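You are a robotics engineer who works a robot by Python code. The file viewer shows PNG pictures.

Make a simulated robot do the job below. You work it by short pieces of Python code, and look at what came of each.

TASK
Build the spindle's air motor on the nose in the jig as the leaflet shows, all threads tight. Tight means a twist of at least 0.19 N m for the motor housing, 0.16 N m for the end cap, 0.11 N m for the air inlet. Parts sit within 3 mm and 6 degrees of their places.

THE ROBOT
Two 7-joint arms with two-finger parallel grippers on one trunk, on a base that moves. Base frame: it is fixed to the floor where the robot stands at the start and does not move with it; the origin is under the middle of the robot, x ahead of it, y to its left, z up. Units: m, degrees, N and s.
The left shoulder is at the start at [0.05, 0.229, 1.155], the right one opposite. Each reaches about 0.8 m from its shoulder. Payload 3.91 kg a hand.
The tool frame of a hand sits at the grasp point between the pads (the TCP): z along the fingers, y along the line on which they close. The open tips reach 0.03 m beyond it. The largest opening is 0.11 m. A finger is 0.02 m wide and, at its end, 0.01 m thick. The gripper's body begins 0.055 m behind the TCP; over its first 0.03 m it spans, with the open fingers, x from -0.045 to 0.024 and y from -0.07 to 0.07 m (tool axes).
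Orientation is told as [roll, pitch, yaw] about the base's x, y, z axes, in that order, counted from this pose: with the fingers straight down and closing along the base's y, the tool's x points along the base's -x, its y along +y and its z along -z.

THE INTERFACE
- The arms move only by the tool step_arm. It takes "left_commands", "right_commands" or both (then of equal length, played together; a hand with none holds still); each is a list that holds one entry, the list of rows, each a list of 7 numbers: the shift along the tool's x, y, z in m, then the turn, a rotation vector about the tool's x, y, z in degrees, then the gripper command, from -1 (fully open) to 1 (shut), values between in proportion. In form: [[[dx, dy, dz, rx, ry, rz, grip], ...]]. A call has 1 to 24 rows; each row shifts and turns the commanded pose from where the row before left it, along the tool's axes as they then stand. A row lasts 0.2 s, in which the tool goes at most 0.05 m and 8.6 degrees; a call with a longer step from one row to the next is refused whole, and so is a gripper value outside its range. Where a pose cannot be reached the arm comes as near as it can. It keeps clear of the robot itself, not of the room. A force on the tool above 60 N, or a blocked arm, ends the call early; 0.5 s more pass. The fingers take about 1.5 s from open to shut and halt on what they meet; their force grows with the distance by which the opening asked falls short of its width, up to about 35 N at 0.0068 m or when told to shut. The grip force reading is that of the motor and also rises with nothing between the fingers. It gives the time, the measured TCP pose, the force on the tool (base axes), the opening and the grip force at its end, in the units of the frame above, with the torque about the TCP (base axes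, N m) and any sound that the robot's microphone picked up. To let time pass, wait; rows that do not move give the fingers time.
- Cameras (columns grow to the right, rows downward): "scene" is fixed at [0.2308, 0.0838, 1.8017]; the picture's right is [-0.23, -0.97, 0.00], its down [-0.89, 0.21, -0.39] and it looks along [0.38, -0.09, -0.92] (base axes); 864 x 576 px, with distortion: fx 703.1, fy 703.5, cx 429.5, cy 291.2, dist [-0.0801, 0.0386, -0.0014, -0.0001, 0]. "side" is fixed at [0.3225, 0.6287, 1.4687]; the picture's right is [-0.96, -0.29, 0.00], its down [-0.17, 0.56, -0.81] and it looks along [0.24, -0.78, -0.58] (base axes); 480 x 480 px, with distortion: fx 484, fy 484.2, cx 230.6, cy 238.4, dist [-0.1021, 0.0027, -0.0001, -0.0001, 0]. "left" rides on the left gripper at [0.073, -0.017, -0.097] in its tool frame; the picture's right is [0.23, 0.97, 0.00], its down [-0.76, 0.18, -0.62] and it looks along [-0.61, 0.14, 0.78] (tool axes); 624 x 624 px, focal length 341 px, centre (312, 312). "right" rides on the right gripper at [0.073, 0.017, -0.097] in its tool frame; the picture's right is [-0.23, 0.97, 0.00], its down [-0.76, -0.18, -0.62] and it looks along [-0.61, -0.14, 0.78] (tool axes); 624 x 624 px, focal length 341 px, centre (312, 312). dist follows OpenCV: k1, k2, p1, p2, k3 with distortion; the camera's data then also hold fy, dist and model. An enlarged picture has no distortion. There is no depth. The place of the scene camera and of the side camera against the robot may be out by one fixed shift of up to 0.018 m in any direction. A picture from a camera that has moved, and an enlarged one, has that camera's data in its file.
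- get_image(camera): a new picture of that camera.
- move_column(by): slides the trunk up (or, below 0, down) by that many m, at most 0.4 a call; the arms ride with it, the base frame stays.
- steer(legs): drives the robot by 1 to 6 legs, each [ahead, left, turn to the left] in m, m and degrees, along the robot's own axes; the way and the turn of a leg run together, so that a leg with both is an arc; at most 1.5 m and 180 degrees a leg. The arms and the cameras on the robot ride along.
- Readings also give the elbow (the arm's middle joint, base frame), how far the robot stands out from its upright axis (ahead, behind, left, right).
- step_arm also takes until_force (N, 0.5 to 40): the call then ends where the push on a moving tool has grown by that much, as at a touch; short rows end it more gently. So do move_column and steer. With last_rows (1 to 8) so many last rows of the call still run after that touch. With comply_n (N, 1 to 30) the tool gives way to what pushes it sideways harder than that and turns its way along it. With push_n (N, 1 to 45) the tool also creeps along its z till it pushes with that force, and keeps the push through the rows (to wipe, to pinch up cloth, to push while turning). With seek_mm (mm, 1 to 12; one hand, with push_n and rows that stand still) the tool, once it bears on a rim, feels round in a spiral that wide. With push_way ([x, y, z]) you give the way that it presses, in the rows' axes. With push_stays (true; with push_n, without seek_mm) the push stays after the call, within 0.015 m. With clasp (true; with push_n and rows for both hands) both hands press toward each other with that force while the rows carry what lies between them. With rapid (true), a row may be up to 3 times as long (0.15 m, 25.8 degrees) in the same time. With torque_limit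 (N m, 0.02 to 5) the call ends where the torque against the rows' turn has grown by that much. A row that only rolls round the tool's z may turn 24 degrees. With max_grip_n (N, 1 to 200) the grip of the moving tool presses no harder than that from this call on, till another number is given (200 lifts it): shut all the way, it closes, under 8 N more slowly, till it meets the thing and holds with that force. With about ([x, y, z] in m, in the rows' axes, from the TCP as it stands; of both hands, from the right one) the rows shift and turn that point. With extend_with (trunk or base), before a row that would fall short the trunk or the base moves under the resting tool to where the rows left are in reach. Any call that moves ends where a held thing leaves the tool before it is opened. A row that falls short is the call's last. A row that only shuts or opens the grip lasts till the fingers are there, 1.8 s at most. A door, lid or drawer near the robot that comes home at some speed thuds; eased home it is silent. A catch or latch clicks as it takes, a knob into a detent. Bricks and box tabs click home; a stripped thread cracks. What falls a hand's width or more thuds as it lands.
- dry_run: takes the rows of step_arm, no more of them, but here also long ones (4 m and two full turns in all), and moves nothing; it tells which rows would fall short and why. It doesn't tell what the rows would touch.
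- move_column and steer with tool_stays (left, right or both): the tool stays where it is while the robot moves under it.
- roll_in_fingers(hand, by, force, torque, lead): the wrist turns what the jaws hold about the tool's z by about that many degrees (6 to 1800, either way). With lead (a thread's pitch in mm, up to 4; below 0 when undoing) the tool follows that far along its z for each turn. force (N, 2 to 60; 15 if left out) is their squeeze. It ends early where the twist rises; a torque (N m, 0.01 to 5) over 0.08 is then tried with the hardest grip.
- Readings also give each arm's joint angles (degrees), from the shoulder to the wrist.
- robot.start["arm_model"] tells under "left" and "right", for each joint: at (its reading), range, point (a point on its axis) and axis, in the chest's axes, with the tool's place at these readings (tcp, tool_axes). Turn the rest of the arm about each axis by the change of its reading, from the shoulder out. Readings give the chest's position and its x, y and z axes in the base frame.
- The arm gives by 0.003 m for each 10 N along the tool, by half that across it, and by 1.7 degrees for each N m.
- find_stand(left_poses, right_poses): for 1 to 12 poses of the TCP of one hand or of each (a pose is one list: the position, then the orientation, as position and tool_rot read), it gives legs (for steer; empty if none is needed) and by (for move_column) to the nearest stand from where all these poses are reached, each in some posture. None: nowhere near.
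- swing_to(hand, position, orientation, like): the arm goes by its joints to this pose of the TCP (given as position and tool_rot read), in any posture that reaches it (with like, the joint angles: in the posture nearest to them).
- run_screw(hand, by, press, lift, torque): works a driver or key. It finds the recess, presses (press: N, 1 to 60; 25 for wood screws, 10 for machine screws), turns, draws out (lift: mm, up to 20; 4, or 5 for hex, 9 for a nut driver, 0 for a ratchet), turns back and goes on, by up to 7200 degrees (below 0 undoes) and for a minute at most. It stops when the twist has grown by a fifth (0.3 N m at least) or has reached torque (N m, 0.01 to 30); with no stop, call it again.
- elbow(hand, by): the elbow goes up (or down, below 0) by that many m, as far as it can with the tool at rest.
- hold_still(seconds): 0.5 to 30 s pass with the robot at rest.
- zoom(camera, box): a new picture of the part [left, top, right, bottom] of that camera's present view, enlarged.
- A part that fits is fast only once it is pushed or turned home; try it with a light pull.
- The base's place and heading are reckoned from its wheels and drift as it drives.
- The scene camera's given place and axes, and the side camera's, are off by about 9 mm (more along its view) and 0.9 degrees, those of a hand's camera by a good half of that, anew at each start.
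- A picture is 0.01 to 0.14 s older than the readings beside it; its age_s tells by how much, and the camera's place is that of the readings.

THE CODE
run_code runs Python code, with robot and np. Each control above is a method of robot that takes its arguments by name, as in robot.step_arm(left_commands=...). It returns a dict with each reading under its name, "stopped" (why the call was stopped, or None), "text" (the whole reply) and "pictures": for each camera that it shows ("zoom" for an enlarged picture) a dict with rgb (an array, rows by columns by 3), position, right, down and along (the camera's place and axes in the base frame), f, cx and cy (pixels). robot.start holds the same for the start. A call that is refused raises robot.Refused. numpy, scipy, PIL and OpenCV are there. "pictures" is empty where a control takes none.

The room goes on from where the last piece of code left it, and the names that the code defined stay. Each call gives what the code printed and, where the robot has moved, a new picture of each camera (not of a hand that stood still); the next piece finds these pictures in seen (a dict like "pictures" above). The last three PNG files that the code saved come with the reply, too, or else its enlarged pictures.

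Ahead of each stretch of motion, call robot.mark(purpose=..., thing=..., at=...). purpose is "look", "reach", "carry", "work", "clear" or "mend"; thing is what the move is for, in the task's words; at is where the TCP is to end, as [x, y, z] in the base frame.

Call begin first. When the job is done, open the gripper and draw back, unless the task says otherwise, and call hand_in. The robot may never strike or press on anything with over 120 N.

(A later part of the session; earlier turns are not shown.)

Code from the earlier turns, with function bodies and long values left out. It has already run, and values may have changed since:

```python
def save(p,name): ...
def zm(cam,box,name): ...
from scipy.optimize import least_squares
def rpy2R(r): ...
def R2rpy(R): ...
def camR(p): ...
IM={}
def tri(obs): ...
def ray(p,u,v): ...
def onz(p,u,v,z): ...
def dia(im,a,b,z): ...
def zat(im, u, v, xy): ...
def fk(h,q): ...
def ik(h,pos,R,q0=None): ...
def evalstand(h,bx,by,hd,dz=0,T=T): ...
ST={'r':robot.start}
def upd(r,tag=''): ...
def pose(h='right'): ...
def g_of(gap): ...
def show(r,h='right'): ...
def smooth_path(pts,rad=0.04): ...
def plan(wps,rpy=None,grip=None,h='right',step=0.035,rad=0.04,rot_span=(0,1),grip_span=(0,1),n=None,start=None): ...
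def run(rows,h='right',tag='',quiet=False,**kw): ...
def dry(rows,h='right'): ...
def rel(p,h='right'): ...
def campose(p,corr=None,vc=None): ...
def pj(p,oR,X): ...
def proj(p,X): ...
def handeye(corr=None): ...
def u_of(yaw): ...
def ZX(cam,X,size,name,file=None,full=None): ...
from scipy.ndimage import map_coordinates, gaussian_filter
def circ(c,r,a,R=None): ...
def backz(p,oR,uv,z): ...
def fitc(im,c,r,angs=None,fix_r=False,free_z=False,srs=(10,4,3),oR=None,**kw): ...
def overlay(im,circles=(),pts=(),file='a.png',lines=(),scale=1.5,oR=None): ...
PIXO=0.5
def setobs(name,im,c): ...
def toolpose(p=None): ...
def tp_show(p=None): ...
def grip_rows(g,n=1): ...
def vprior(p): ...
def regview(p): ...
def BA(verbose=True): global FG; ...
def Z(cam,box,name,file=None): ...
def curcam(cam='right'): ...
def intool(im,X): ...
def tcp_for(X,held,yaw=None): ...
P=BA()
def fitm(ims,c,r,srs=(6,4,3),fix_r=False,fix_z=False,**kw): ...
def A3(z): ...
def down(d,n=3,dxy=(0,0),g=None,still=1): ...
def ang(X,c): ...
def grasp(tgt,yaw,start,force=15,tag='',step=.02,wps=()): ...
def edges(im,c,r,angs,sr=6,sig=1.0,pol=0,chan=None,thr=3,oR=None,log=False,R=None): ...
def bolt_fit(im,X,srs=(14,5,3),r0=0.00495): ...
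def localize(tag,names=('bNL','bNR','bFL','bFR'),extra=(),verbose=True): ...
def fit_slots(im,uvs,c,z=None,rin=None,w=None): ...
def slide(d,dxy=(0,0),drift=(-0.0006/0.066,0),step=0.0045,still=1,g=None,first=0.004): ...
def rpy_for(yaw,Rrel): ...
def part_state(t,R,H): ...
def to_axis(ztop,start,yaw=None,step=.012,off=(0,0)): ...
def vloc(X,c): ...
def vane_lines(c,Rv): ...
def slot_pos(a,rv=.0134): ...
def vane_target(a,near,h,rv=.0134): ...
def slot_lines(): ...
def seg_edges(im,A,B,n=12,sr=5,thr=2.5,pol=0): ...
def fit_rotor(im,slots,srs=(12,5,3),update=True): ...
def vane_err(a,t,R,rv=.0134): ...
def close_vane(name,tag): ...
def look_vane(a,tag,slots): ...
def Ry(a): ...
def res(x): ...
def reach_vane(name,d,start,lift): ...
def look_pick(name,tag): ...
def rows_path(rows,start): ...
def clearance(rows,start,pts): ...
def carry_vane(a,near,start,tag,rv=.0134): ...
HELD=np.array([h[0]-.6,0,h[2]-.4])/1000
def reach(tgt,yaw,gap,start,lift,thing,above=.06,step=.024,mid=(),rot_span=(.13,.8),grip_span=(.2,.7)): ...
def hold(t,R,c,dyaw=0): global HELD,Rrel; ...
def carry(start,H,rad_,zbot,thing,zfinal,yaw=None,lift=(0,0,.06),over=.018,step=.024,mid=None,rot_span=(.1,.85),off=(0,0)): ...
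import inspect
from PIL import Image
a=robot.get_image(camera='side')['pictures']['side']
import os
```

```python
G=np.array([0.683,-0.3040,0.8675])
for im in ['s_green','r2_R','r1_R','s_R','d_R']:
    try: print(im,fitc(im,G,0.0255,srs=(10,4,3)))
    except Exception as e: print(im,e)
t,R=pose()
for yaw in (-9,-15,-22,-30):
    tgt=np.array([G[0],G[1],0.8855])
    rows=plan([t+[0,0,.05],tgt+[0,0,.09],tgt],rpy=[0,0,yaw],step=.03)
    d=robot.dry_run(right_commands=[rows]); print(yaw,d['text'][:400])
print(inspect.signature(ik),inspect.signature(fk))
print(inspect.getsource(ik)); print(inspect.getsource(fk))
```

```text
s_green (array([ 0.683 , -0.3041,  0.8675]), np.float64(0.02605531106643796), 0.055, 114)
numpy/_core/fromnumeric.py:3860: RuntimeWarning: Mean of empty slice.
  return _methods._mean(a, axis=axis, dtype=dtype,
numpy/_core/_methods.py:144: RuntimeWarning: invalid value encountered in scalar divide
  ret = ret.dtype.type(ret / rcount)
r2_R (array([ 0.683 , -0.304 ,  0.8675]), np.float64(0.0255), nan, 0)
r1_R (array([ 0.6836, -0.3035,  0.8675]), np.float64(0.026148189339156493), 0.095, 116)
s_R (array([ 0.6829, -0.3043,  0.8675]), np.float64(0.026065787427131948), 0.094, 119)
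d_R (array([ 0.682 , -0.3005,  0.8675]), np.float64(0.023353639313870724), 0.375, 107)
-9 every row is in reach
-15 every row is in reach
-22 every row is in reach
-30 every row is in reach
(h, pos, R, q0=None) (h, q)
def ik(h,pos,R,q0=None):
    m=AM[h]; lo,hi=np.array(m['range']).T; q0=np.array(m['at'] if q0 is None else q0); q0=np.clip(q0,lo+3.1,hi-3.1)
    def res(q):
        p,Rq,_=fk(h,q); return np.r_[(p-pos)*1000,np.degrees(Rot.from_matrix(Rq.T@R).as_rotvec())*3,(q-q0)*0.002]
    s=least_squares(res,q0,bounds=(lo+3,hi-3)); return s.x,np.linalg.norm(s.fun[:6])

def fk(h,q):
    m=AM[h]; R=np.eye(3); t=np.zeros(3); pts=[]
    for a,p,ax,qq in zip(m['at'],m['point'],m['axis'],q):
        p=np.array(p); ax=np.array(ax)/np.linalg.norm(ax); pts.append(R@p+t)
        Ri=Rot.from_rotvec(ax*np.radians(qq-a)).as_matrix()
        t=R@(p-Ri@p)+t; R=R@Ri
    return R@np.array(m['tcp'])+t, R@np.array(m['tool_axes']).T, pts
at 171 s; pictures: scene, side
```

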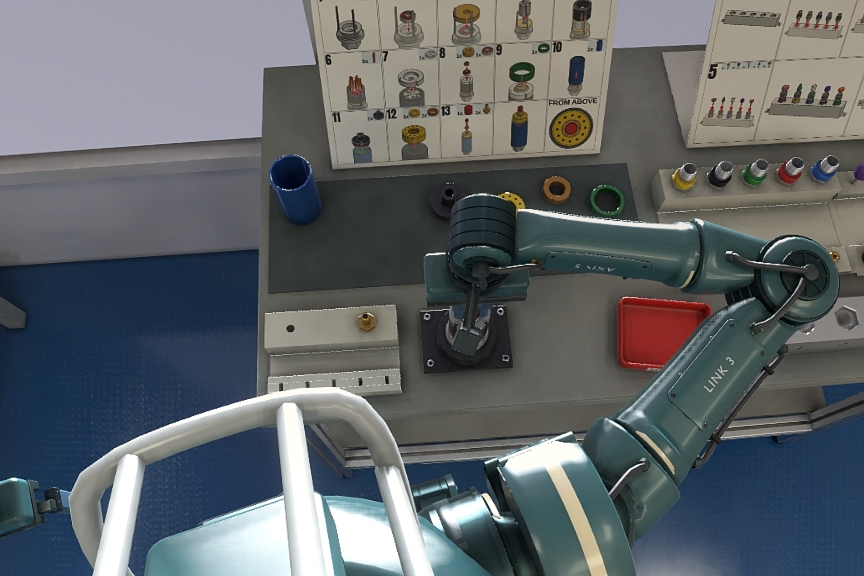

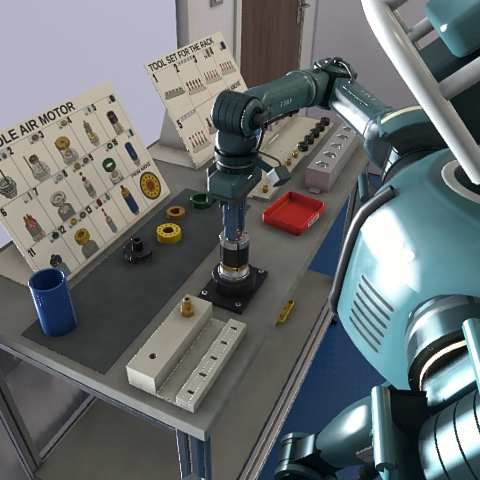

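```python
t,R=toolpose(); print(t,R2rpy(R))
robot.mark(purpose='clear',thing='collar',at=(t+[0,0,.04]).tolist())
r=run(grip_rows(g_of(0.028)),tag='open collar',quiet=True)
P['green']=G.copy()
r=reach([G[0],G[1],0.8855],-20,0.068,(t,R),[0,0,.055],'green ring',above=.075,mid=[[0.60,-0.17,1.045]],step=.026)
ZX('right',G,0.11,'r59_g','a.png')
tp_show()
print(fitc('r59_g',G,0.026))
```

```text
[ 0.5226 -0.0421  1.0047] [-0.0967 -0.1256 -9.0085]
t 175.3 pos [0.6839, -0.3045, 0.884] rot [0.1, 0.1, -20.0] F [0.3, 0.0, -0.3] T [0.02, 0.0, 0.01] gap 0.0679 gf 0.1 q [78.2, 73.8, -89.3, 76.2, -90.7, 79.0, -150.2] chest [0.1725, 0.1629, 1.1543] stopped None
   >> right joints allow a turn about the tool's z of: [320.0, -20.0]
   >> stops so far: 1
camtool [ 0.6836 -0.3035  0.8842] [  0.06   0.11 -20.04]
(array([ 0.6827, -0.3028,  0.8675]), np.float64(0.025893944515862865), 0.048, 109)
at 175 s; pictures: scene, right, side, a.png
```

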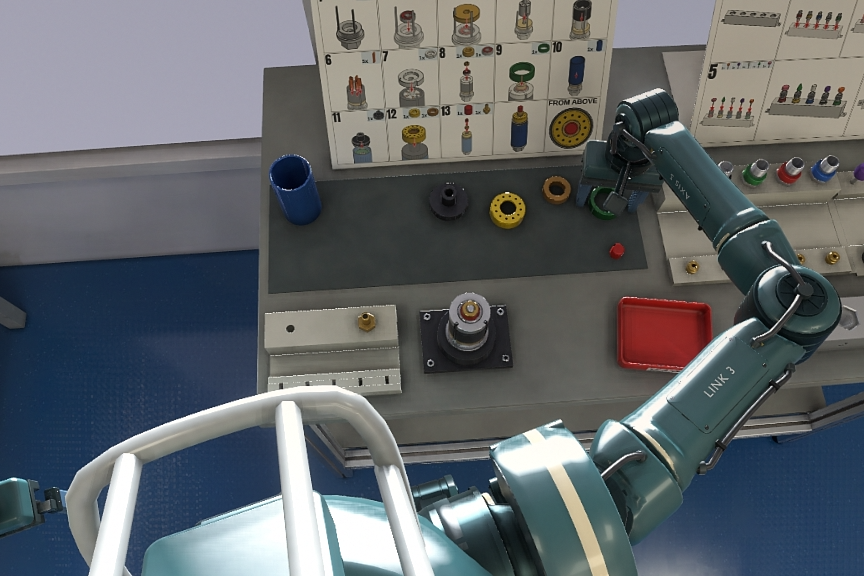

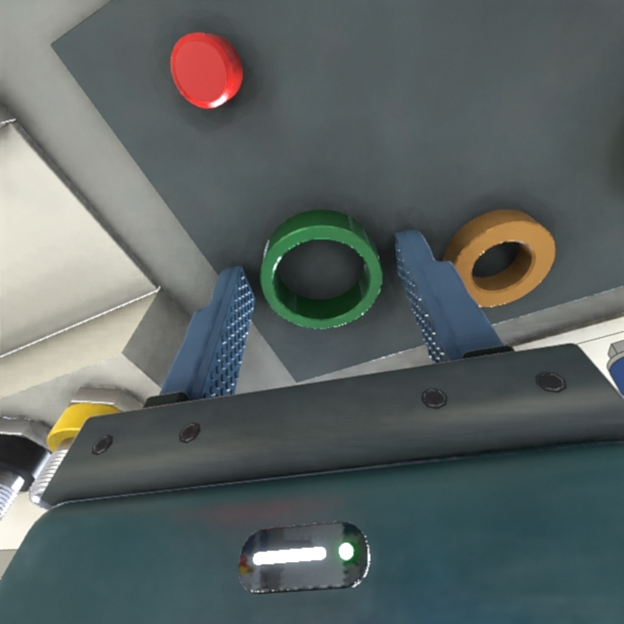

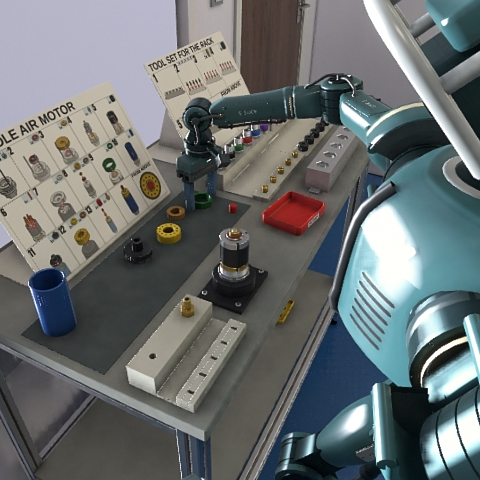

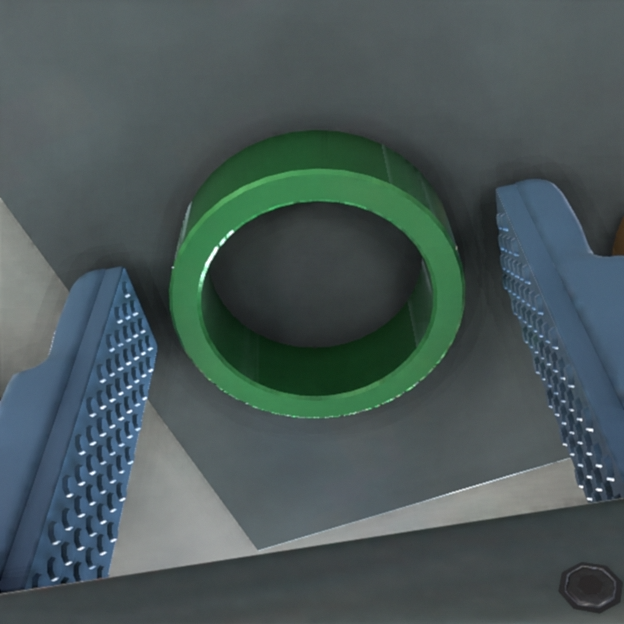

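```python
ZX('right',P['red'],0.05,'r59_red'); ZX('right',P['felt'],0.08,'r59_felt')
ZX('scene',A3(.96),0.09,'s59','b.png'); ZX('side',A3(.95),0.13,'d59','c.png')
r=run(grip_rows(1),tag='grip green',max_grip_n=15)
ZX('right',G,0.09,'r60_g','a.png')
t,R=toolpose(); print(t,R2rpy(R))
print(fitc('r60_g',G,0.026)); print(fitc('r60_g',G,0.02075)); print(fitc('r60_g',G,0.026,free_z=True))
print('bottom inner',fitc('r60_g',[G[0],G[1],.85],0.02075,angs=np.arange(-60,40,2),free_z=False,fix_r=True))
```

```text
t 176.7 pos [0.684, -0.3043, 0.884] rot [0.1, 0.0, -20.0] F [0.9, -0.9, 0.7] T [0.03, -0.04, 0.0] gap 0.0508 gf 12.7 q [78.2, 73.8, -89.3, 76.3, -90.7, 79.0, -150.2] chest [0.1724, 0.1629, 1.1543] stopped None
   >> right joints allow a turn about the tool's z of: [320.0, -20.0]
   >> stops so far: 1
[ 0.6837 -0.3033  0.8842] [  0.0713   0.0496 -20.0292]
(array([ 0.6827, -0.3029,  0.8675]), np.float64(0.025888003626619402), 0.036, 110)
(array([ 0.6827, -0.3028,  0.8675]), np.float64(0.020285403377011478), 0.018, 117)
(array([ 0.683 , -0.3031,  0.867 ]), 0.026, 0.037, 110)
bottom inner (array([ 0.6835, -0.3033,  0.85  ]), 0.02075, 0.026, 46)
at 177 s; pictures: scene, right, side, b.png, c.png, a.png
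```

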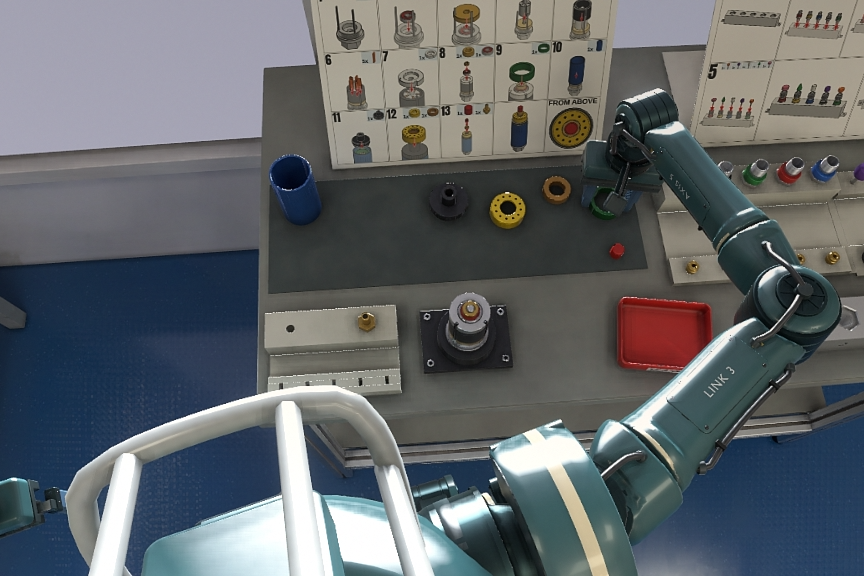

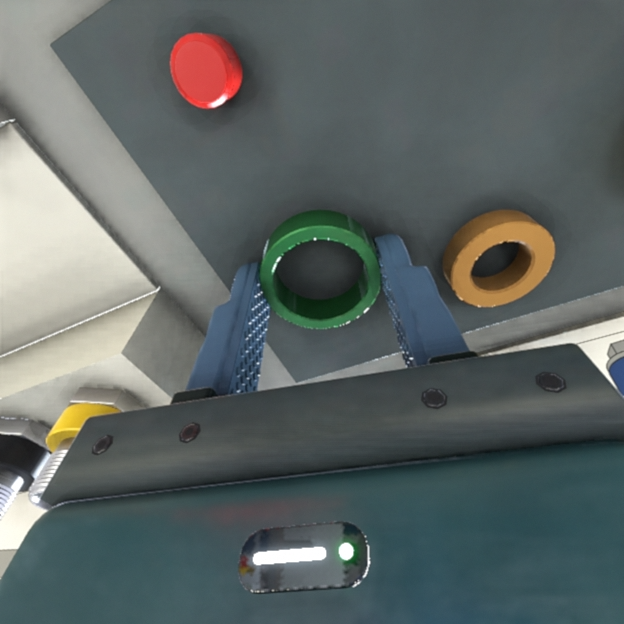

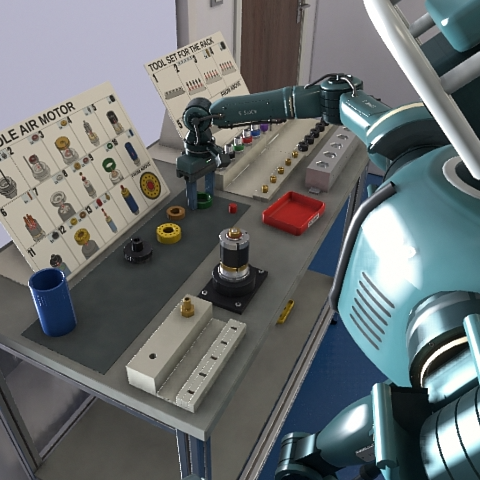

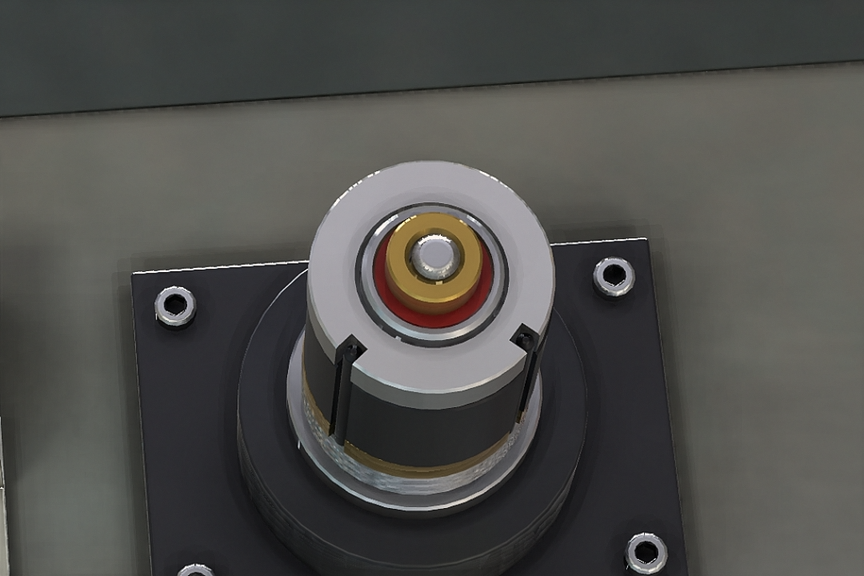

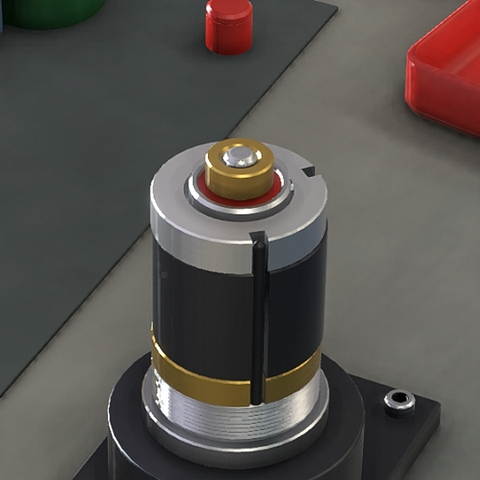

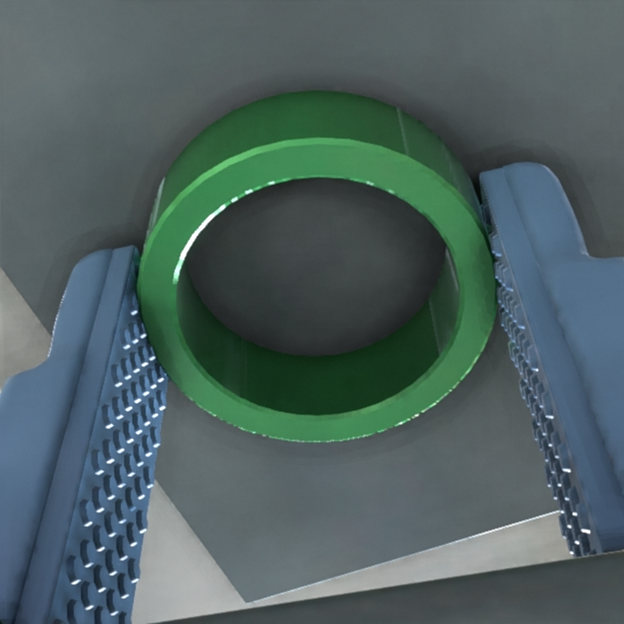

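```python
hold(t,R,[0.683,-0.3031,0.867])
HG=0.017
r=carry((t,R),HG,0.026,0.987,'green ring',0.9688,yaw=-9,lift=(0,0,.08),over=.025,step=.024)
t,R=localize('r61'); part_state(t,R,HG)
ZX('right',A3(.985),0.09,'r61_g','a.png'); ZX('side',A3(.975),0.11,'d61','b.png')
print(fitc('r61_g',t+R@HELD,0.026,free_z=True), t+R@HELD)
```

```text
held [ 0.7034 -0.066  17.1907]
clear {'shaft': 5.8, 'pinL': 20.2, 'pinR': 20.3, 'stack': 30.3, 'inlet': 118.5}
t 181.0 pos [0.523, -0.0428, 1.0218] rot [0.0, -0.2, -9.2] F [0.8, 0.3, -1.1] T [-0.01, 0.02, -0.03] gap 0.0508 gf 12.8 q [92.1, 68.7, -79.4, 133.4, -80.8, 98.6, -98.1] chest [0.1717, 0.1635, 1.1549] stopped None
   >> right joints allow a turn about the tool's z of: [270.0, -70.0]
   >> stops so far: 1
loc ['bNL', 'bNR', 'bFL', 'bFR'] res 0.5 tool [ 0.5224 -0.0435  1.022 ] [-0.03 -0.12 -9.2 ] vs prior [-0.1  -0.42  0.21]
  top [  -1.24   -0.68 1004.76] bottom [ -1.19  -0.72 987.76] rpy [-0.1  -0.17 -9.2 ]
(array([ 0.5218, -0.0434,  1.0049]), 0.026, 0.049, 101) [ 0.5218 -0.0435  1.0048]
at 181 s; pictures: scene, right, side, a.png, b.png
```

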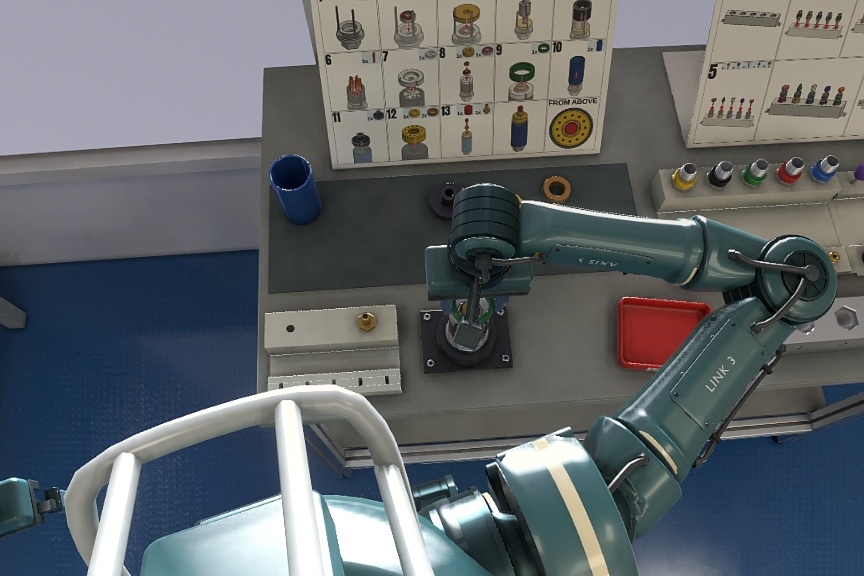

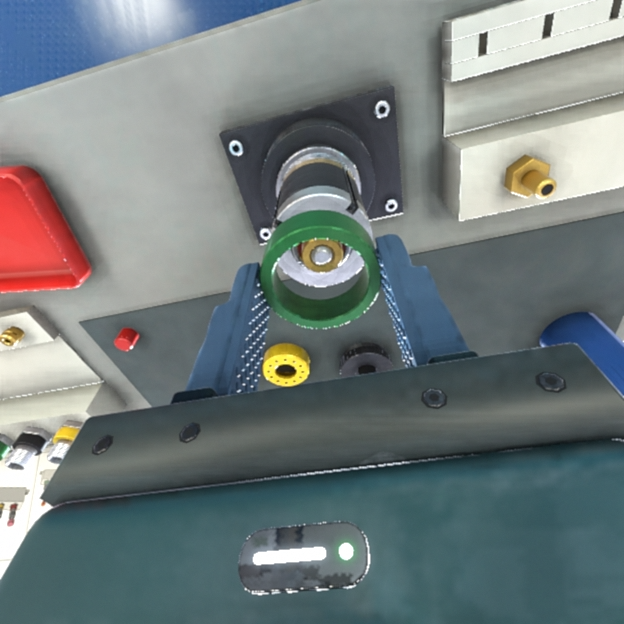

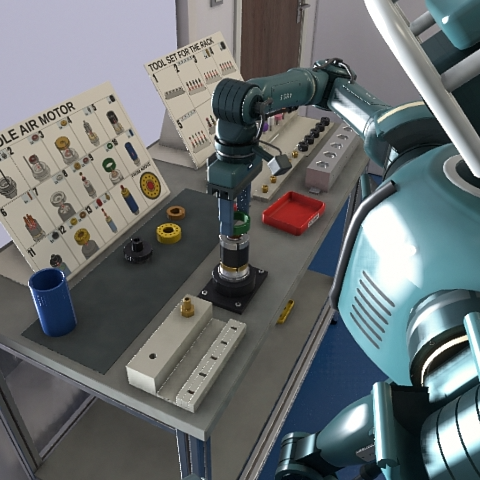

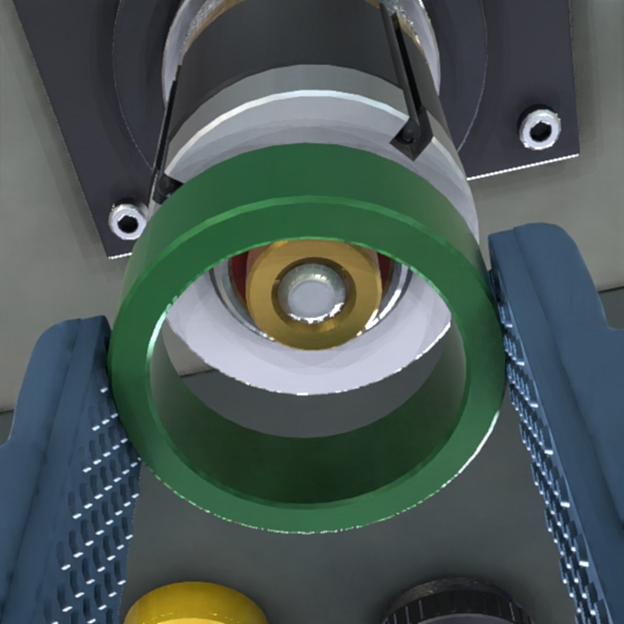

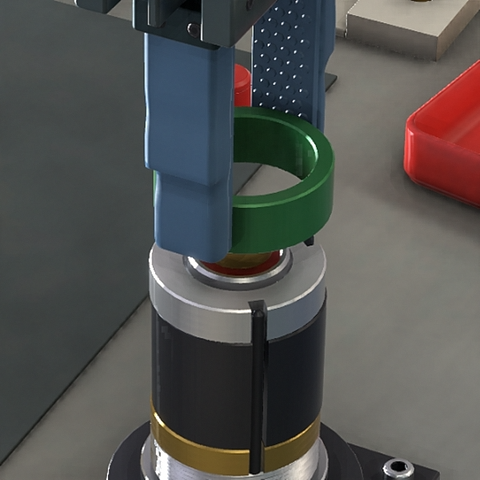

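```python
print('rear plate',fitc('r61_g',A3(.9685),0.026,angs=np.r_[np.arange(-40,30,2),np.arange(150,200,2)],fix_r=True))
r=run(slide(0.0205,(0.00115,0.0009),step=.004),tag='set green',until_force=3)
t,R=localize('r62'); part_state(t,R,HG)
ZX('right',A3(.975),0.09,'r62_g','a.png'); ZX('side',A3(.97),0.11,'d62','b.png')
c=fitc('r62_g',t+R@HELD,0.026,free_z=True); print(c,(c[0]-A3(0))*1000)
```

```text
rear plate (array([ 0.5229, -0.0424,  0.9685]), 0.026, 0.032, 60)
t 183.0 pos [0.5243, -0.0428, 1.0024] rot [-0.1, -0.2, -9.2] F [0.2, -0.3, 0.1] T [0.05, -0.03, 0.02] gap 0.0508 gf 13.1 q [89.5, 68.7, -80.9, 133.8, -84.2, 96.4, -98.2] chest [0.1717, 0.1635, 1.1548] stopped stopped in row 7 (right hand): the force on the tool changed by as much as was asked; the commanded pose now lies on the row's line, as far along as the tool got
   >> right joints allow a turn about the tool's z of: [270.0, -70.0]
   >> stops so far: 1
   >> stopped in row 7 (right hand): the force on the tool changed by as much as was asked; the commanded pose now lies on the row's line, as far along as the tool got
loc ['bNL', 'bNR', 'bFL', 'bFR'] res 0.4 tool [ 0.5238 -0.0422  1.0027] [-0.12 -0.11 -9.19] vs prior [-0.25 -0.15 -0.03]
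  top [  0.08   0.6  985.47] bottom [  0.11   0.54 968.47] rpy [-0.19 -0.16 -9.19]
(array([ 0.5231, -0.0422,  0.9855]), 0.026, 0.043, 100) [  0.1305   0.6424 985.5277]
at 183 s; pictures: scene, right, side, a.png, b.png
```

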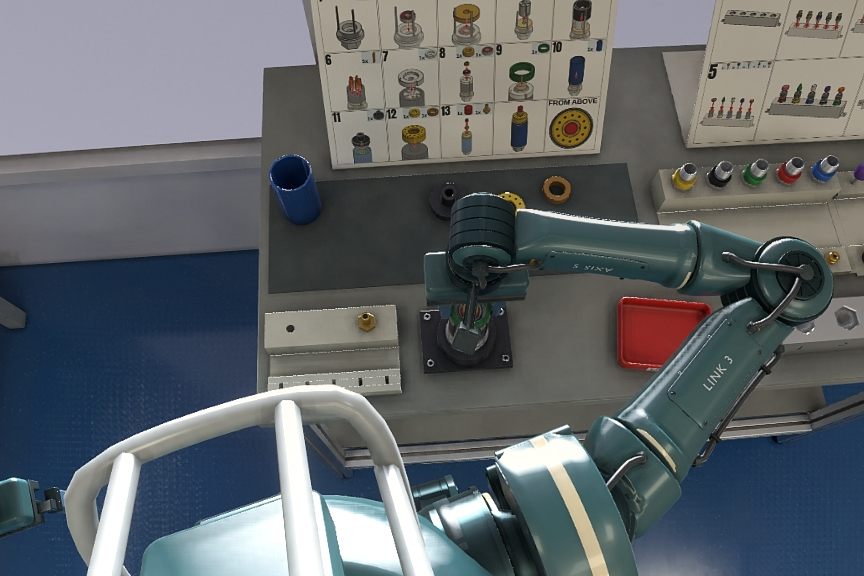

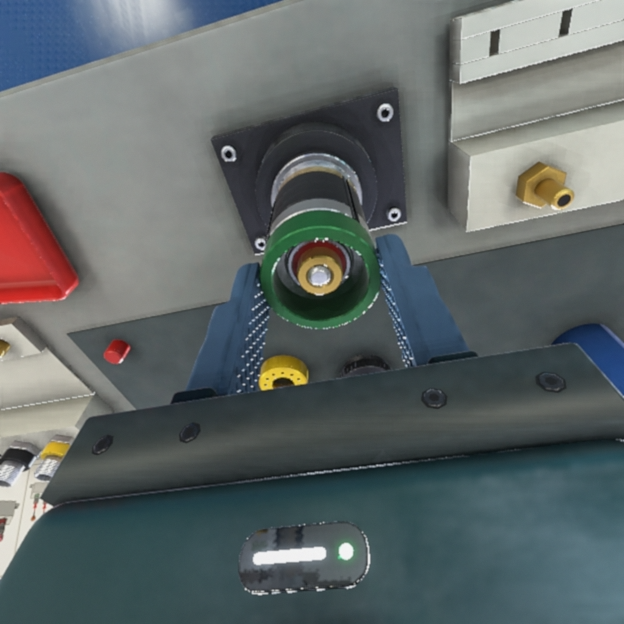

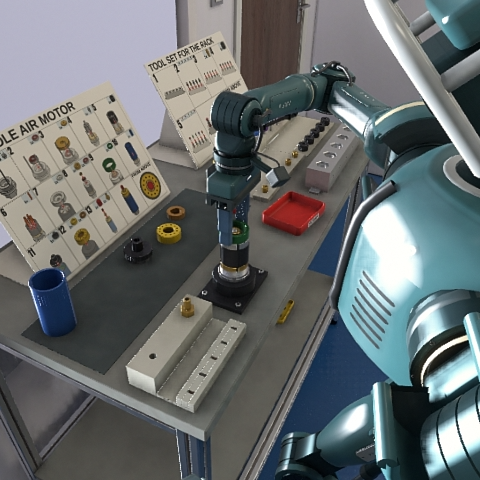

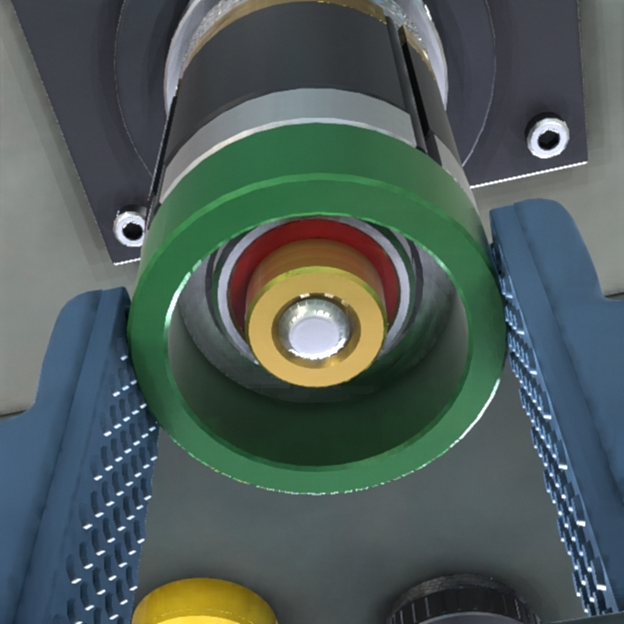

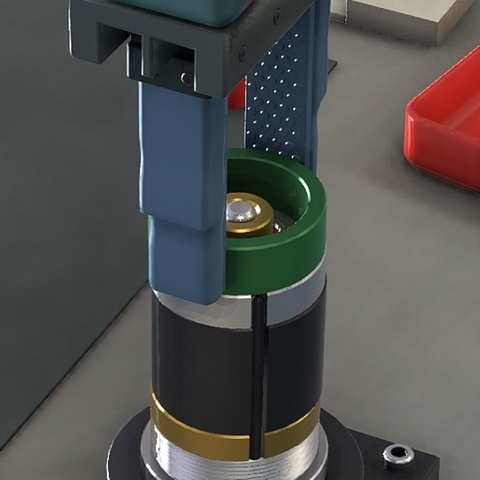

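```python
ZX('scene',P['hous']-[0,0,.04],0.13,'s62_h'); ZX('side',P['hous']-[0,0,.04],0.16,'d62_h')
for im in ['s62_h','d62_h','r19_hous']:
    print(im,fitc(im,P['hous'],0.0293),fitc(im,P['hous'],0.0265))
Hc=P['hous'].copy()
robot.mark(purpose='clear',thing='green ring',at=(t+[0,0,.04]).tolist())
r=run(grip_rows(g_of(0.062)),tag='open green',quiet=True)
r=reach([Hc[0],Hc[1],0.939],-9,0.076,(t,R),[0,0,.055],'motor housing',above=.09,mid=[],step=.024)
ZX('right',Hc,0.12,'r63_h','a.png'); ZX('side',Hc-[0,0,.03],0.2,'d63','b.png'); ZX('scene',A3(.97),0.09,'s63','c.png')
tp_show()
print(fitc('r63_h',Hc,0.0293))
```

```text
s62_h (array([0.7824, 0.1487, 0.9539]), np.float64(0.029366221059456927), 0.042, 119) (array([0.7823, 0.1485, 0.9539]), np.float64(0.02628057247021743), 0.015, 120)
d62_h (array([0.7834, 0.1482, 0.9539]), np.float64(0.02810517502150698), 0.153, 109) (array([0.7835, 0.1494, 0.9539]), np.float64(0.027706707551457144), 0.249, 89)
r19_hous (array([0.7832, 0.1483, 0.9539]), np.float64(0.029960167497881756), 0.029, 43) (array([0.7825, 0.148 , 0.9539]), np.float64(0.026411629316913345), 0.021, 57)
t 188.6 pos [0.7836, 0.1494, 0.9385] rot [0.1, 0.3, -9.2] F [0.4, 0.6, 0.2] T [0.0, 0.0, 0.01] gap 0.0751 gf 0.0 q [85.5, 9.8, -86.7, 48.4, -94.8, 89.3, -125.1] chest [0.1722, 0.1636, 1.1574] stopped None
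   >> right joints allow a turn about the tool's z of: [300.0, -40.0]
   >> stops so far: 1
camtool [0.7833 0.1497 0.9389] [-0.02  0.31 -9.14]
(array([0.7828, 0.1476, 0.9539]), np.float64(0.029403033425670817), 0.187, 64)
at 189 s; pictures: scene, right, side, a.png, b.png, c.png
```

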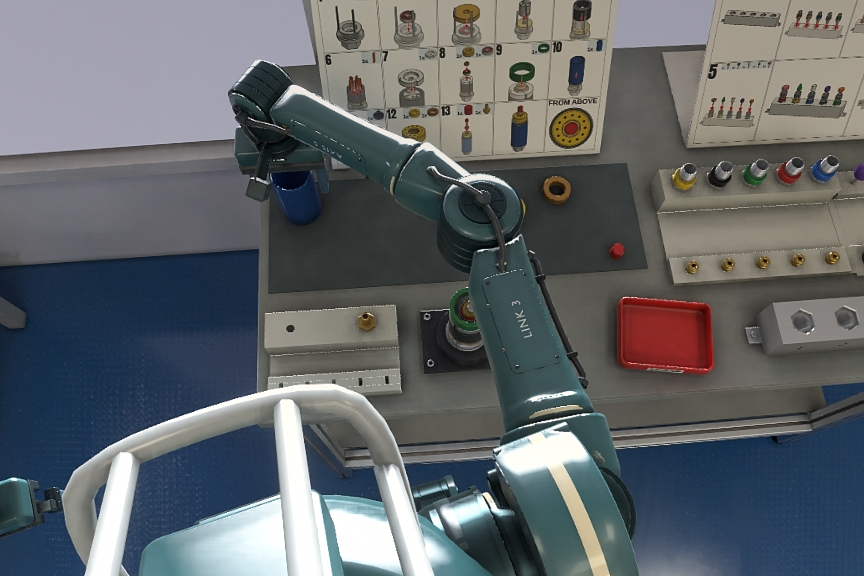

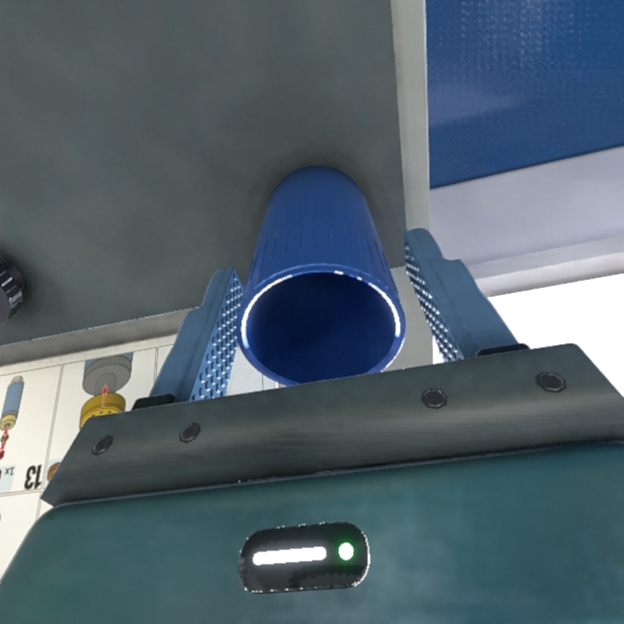

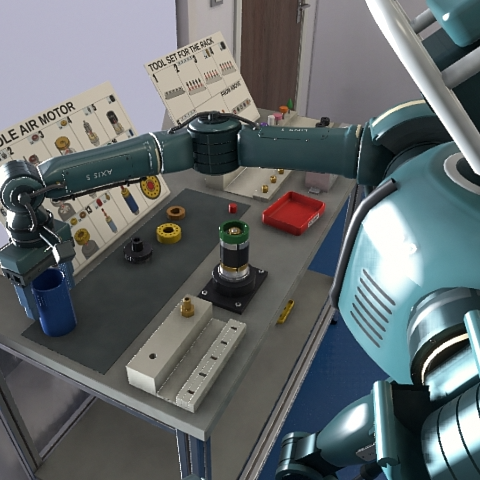

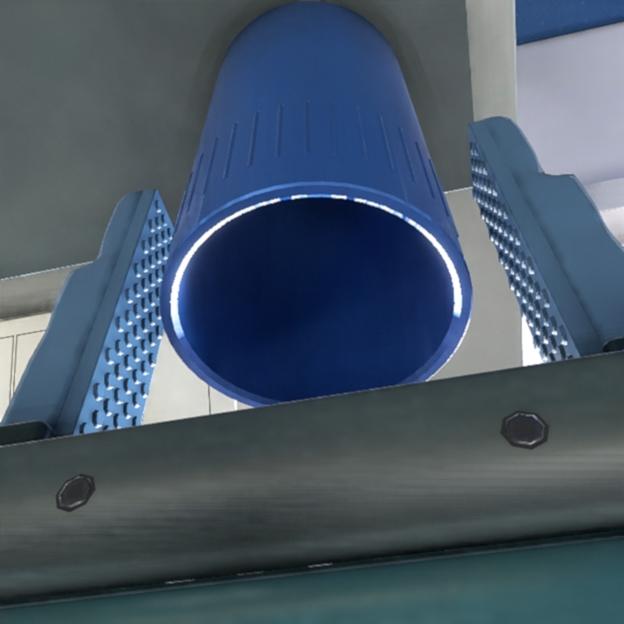

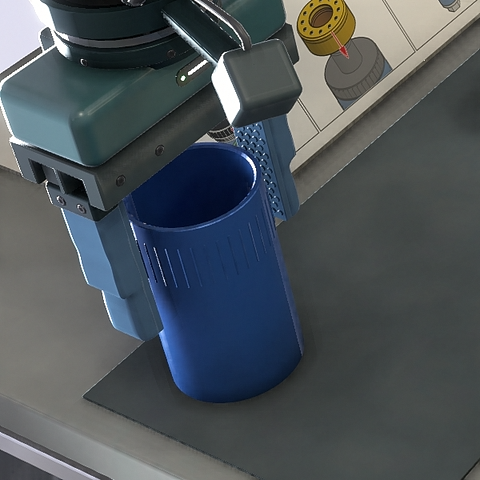

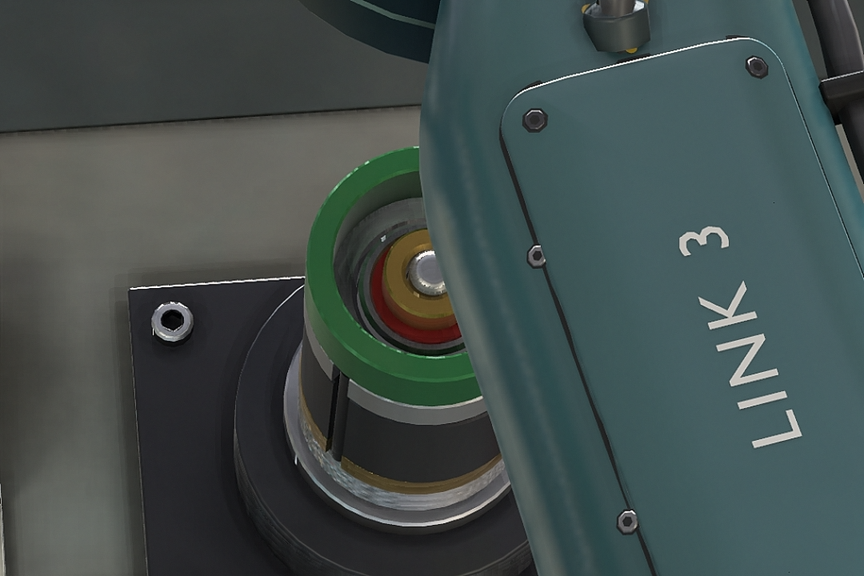

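```python
ZX('right',Hc-[0,0,.02],0.125,'r63_h2')
t,R=toolpose()
print(fitc('r63_h2',Hc,0.0265,angs=np.arange(90,270,2)))
overlay('r63_h2',[([0.7828,0.1476,0.9535],0.0294),([0.7828,0.1476,0.9535],0.0263),([0.7828,0.1476,0.85],0.0294)],[],file='a.png',scale=2)
```

```text
(array([0.7833, 0.1487, 0.9539]), np.float64(0.02642534491426464), 0.021, 90)
at 189 s; pictures: a.png
```

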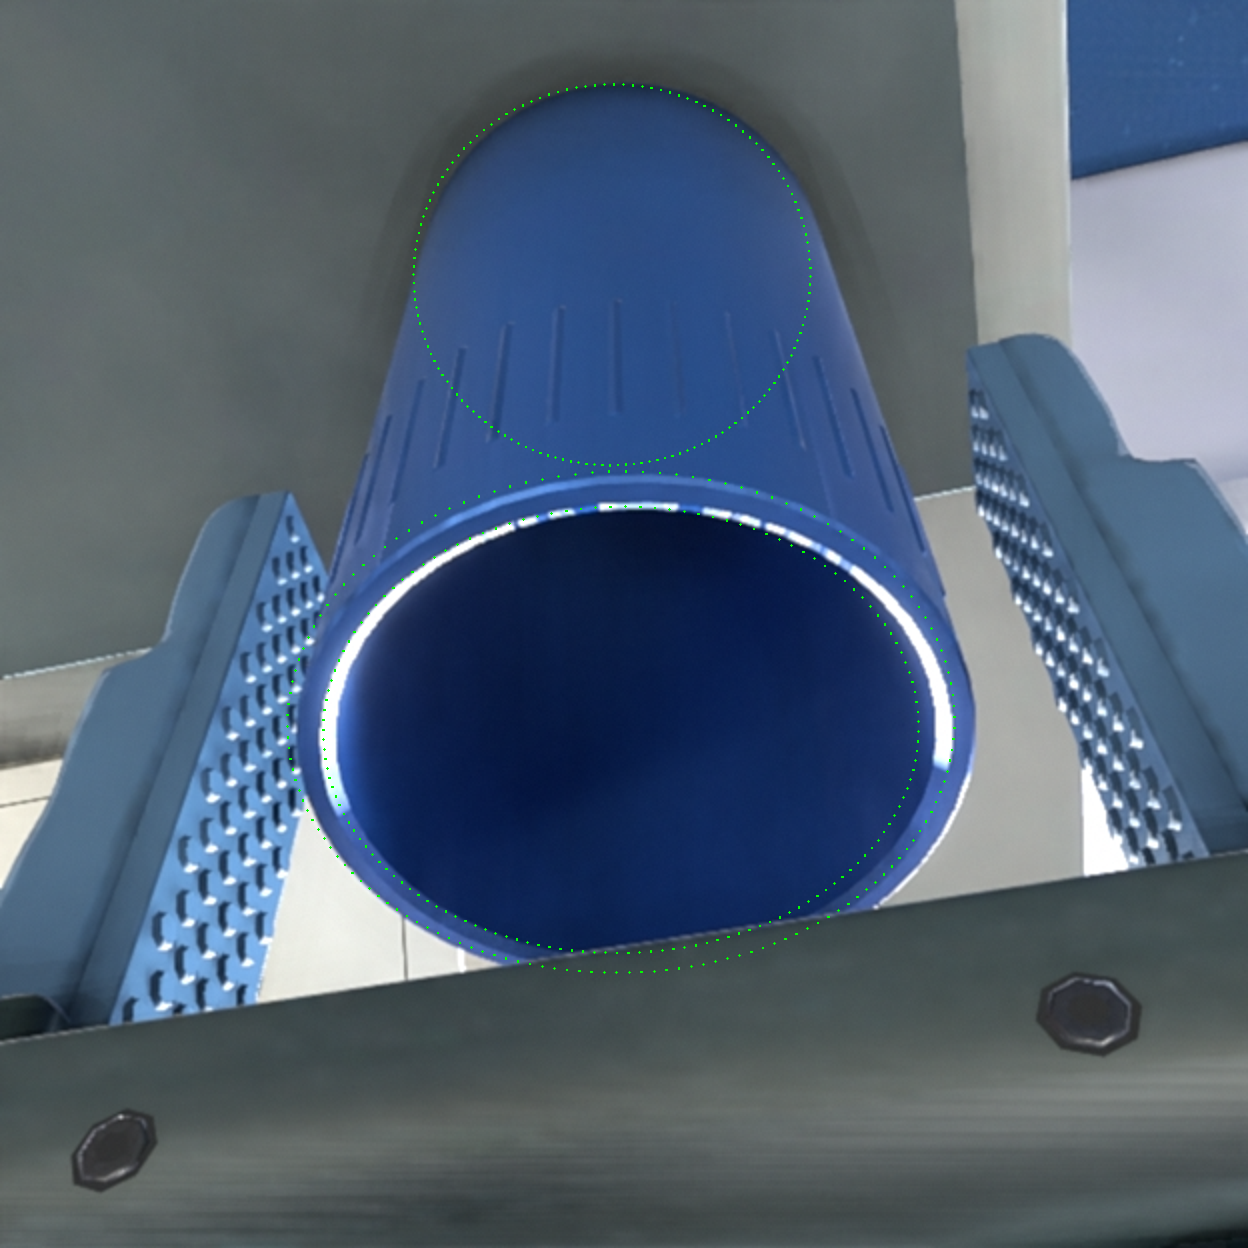

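```python
Rc=pose()[1]
rows=[[*map(float,Rc.T@np.array([0,-0.001,0])),0,0,0,g_of(0.066)]]+grip_rows(1)
r=run(rows,tag='grip housing',max_grip_n=25)
ZX('right',Hc-[0,0,.025],0.125,'r64_h','a.png')
t,R=toolpose(); print(t,R2rpy(R))
def frame_of(ax):
    ax=ax/np.linalg.norm(ax); x=np.cross([0,1,0],ax); x/=np.linalg.norm(x); return np.c_[x,np.cross(ax,x),ax]
def edge_along(p,uv,n,sr,chan,thr=3,sig=1.0):
    key='_g%g0'%sig
    if key not in p: p[key]=gaussian_filter(p['rgb'].astype(np.float32),(sig,sig,0))
    Gm=p[key]; s=np.arange(-sr,sr+.01,.25); out=[]; Hh,W=Gm.shape[:2]
    for x,nn in zip(uv,n):
        pts=x+s[:,None]*nn
        if pts.min()<1 or pts[:,0].max()>W-2 or pts[:,1].max()>Hh-2: continue
        pr=np.stack([map_coordinates(Gm[...,k],[pts[:,1]-PIXO,pts[:,0]-PIXO],order=1) for k in range(3)],1); d=(pr[4:]-pr[:-4])
        g=np.linalg.norm(d,axis=1)/1.73 if chan is None else d@np.array(chan)
        i=int(np.argmax(g))
        if g[i]<thr or i==0 or i==len(g)-1: continue
        lo,hi=max(i-4,0),min(i+5,len(g)); w=np.clip(g[lo:hi]-.6*g[i],0,None); out.append(x+nn*(w@s[2:-2][lo:hi])/w.sum())
    return np.array(out).reshape(-1,2)
def rays(p,oR,uv):
    o,Rw=oR; X=backz(p,oR,uv,o[2]-0.1); d=X-o; return o,d/np.linalg.norm(d,axis=1)[:,None]
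def sil_pts(p,oR,top,up,rr,ds,side):
    o=oR[0]; v=(o-top)-((o-top)@up)*up; D=np.linalg.norm(v); e1=v/D; e2=np.cross(up,e1); a=np.arccos(rr/D)
    nrm=e1*np.cos(a)+side*e2*np.sin(a); X=top-np.outer(ds,up)+rr*nrm
    uv=pj(p,oR,X); tt=pj(p,oR,X+up*.001)-uv; tt/=np.linalg.norm(tt,axis=1)[:,None]; n=np.c_[tt[:,1],-tt[:,0]]
    n*=np.sign(np.sum(n*(pj(p,oR,X+nrm*.001)-uv),1))[:,None]; return uv,n
def fit_tube(im,top,up,ro,ri,Ht,ds=np.arange(.05,.1,.002),chan=(.7,0,-.7),fix=(),srs=(8,4,3),rim=np.arange(100,260,2),bot=np.arange(130,230,2),verbose=True):
    "x: top xyz, lean xy, ro, ri, H"
    p=IM[im]; oR=campose(p); x=np.array([*top,up[0]/up[2],up[1]/up[2],ro,ri,Ht]); x0=x.copy()
    free=[i for i in range(8) if i not in fix]
    for sr in srs:
        top=x[:3]; up=np.array([x[3],x[4],1]); up/=np.linalg.norm(up); F=frame_of(up)
        S=[edge_along(p,*sil_pts(p,oR,top,up,x[5],ds,sd),sr,chan) for sd in(1,-1)]
        Er=edges(im,top,x[6],rim,sr,R=F,oR=oR,pol=1); Eb=edges(im,top-up*x[7],x[5],bot,sr,R=F,oR=oR,chan=list(chan),pol=1)
        def res(y):
            xx=x.copy(); xx[free]=y; top=xx[:3]; up=np.array([xx[3],xx[4],1]); up/=np.linalg.norm(up); out=[]
            for E in S:
                if len(E): o,d=rays(p,oR,E); n=np.cross(d,up); n/=np.linalg.norm(n,axis=1)[:,None]; out.append(abs(n@(top-o))-xx[5])
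            for E,c,rr in((Er,top,xx[6]),(Eb,top-up*xx[7],xx[5])):
                if len(E): o,d=rays(p,oR,E); X=o+d*(((c-o)@up)/(d@up))[:,None]; out.append(np.linalg.norm(X-c,axis=1)-rr)
            return np.concatenate(out)*1000
        s=least_squares(res,x[free],x_scale=.001,loss='cauchy',f_scale=.08); x[free]=s.x
    up=np.array([x[3],x[4],1]); up/=np.linalg.norm(up)
    if verbose: print('top',x[:3],'lean deg',np.degrees(x[3:5]).round(2),'ro,ri,H',(x[5:]*1000).round(2),'med',np.median(abs(s.fun)).round(3),[len(e) for e in(*S,Er,Eb)])
    return x[:3].copy(),up,x[5],x[6],x[7]
print('before grip'); fb=fit_tube('r63_h2',[0.7833,0.1487,0.954],[0,0,1],0.0294,0.0264,0.104,fix=(3,4,7))
fb2=fit_tube('r63_h2',[0.7833,0.1487,0.954],[0,0,1],0.0294,0.0264,0.104,fix=(2,3,4))
print('after grip'); fa=fit_tube('r64_h',fb[0],[0,0,1],fb[2],fb[3],0.104,fix=(5,6,7))
print(intool('r64_h',fa[0]),intool('r64_h',fa[0]-fa[1]*.104))
```

```text
t 190.0 pos [0.784, 0.1464, 0.9394] rot [0.2, 0.3, -9.2] F [0.4, -0.7, 0.6] T [-0.01, 0.03, -0.01] gap 0.0588 gf 21.2 q [85.6, 10.1, -86.6, 48.6, -94.8, 89.3, -125.2] chest [0.1723, 0.1636, 1.1574] stopped None
   >> right joints allow a turn about the tool's z of: [300.0, -40.0]
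   >> stops so far: 1
[0.7835 0.1468 0.9399] [ 0.0958  0.3059 -9.2063]
before grip
top [0.7839 0.1487 0.9535] lean deg [0. 0.] ro,ri,H [ 30.02  26.72 104.  ] med 0.045 [25, 25, 80, 50]
top [0.7834 0.1488 0.954 ] lean deg [0. 0.] ro,ri,H [ 29.84  26.55 103.3 ] med 0.043 [25, 25, 80, 50]
after grip
top [0.7835 0.1465 0.9532] lean deg [ 0.04 -0.1 ] ro,ri,H [ 30.02  26.72 104.  ] med 0.029 [25, 25, 80, 50]
[  0.02  -0.28 -13.31] [-0.43 -0.29 90.69]
at 190 s; pictures: scene, right, side, a.png
```

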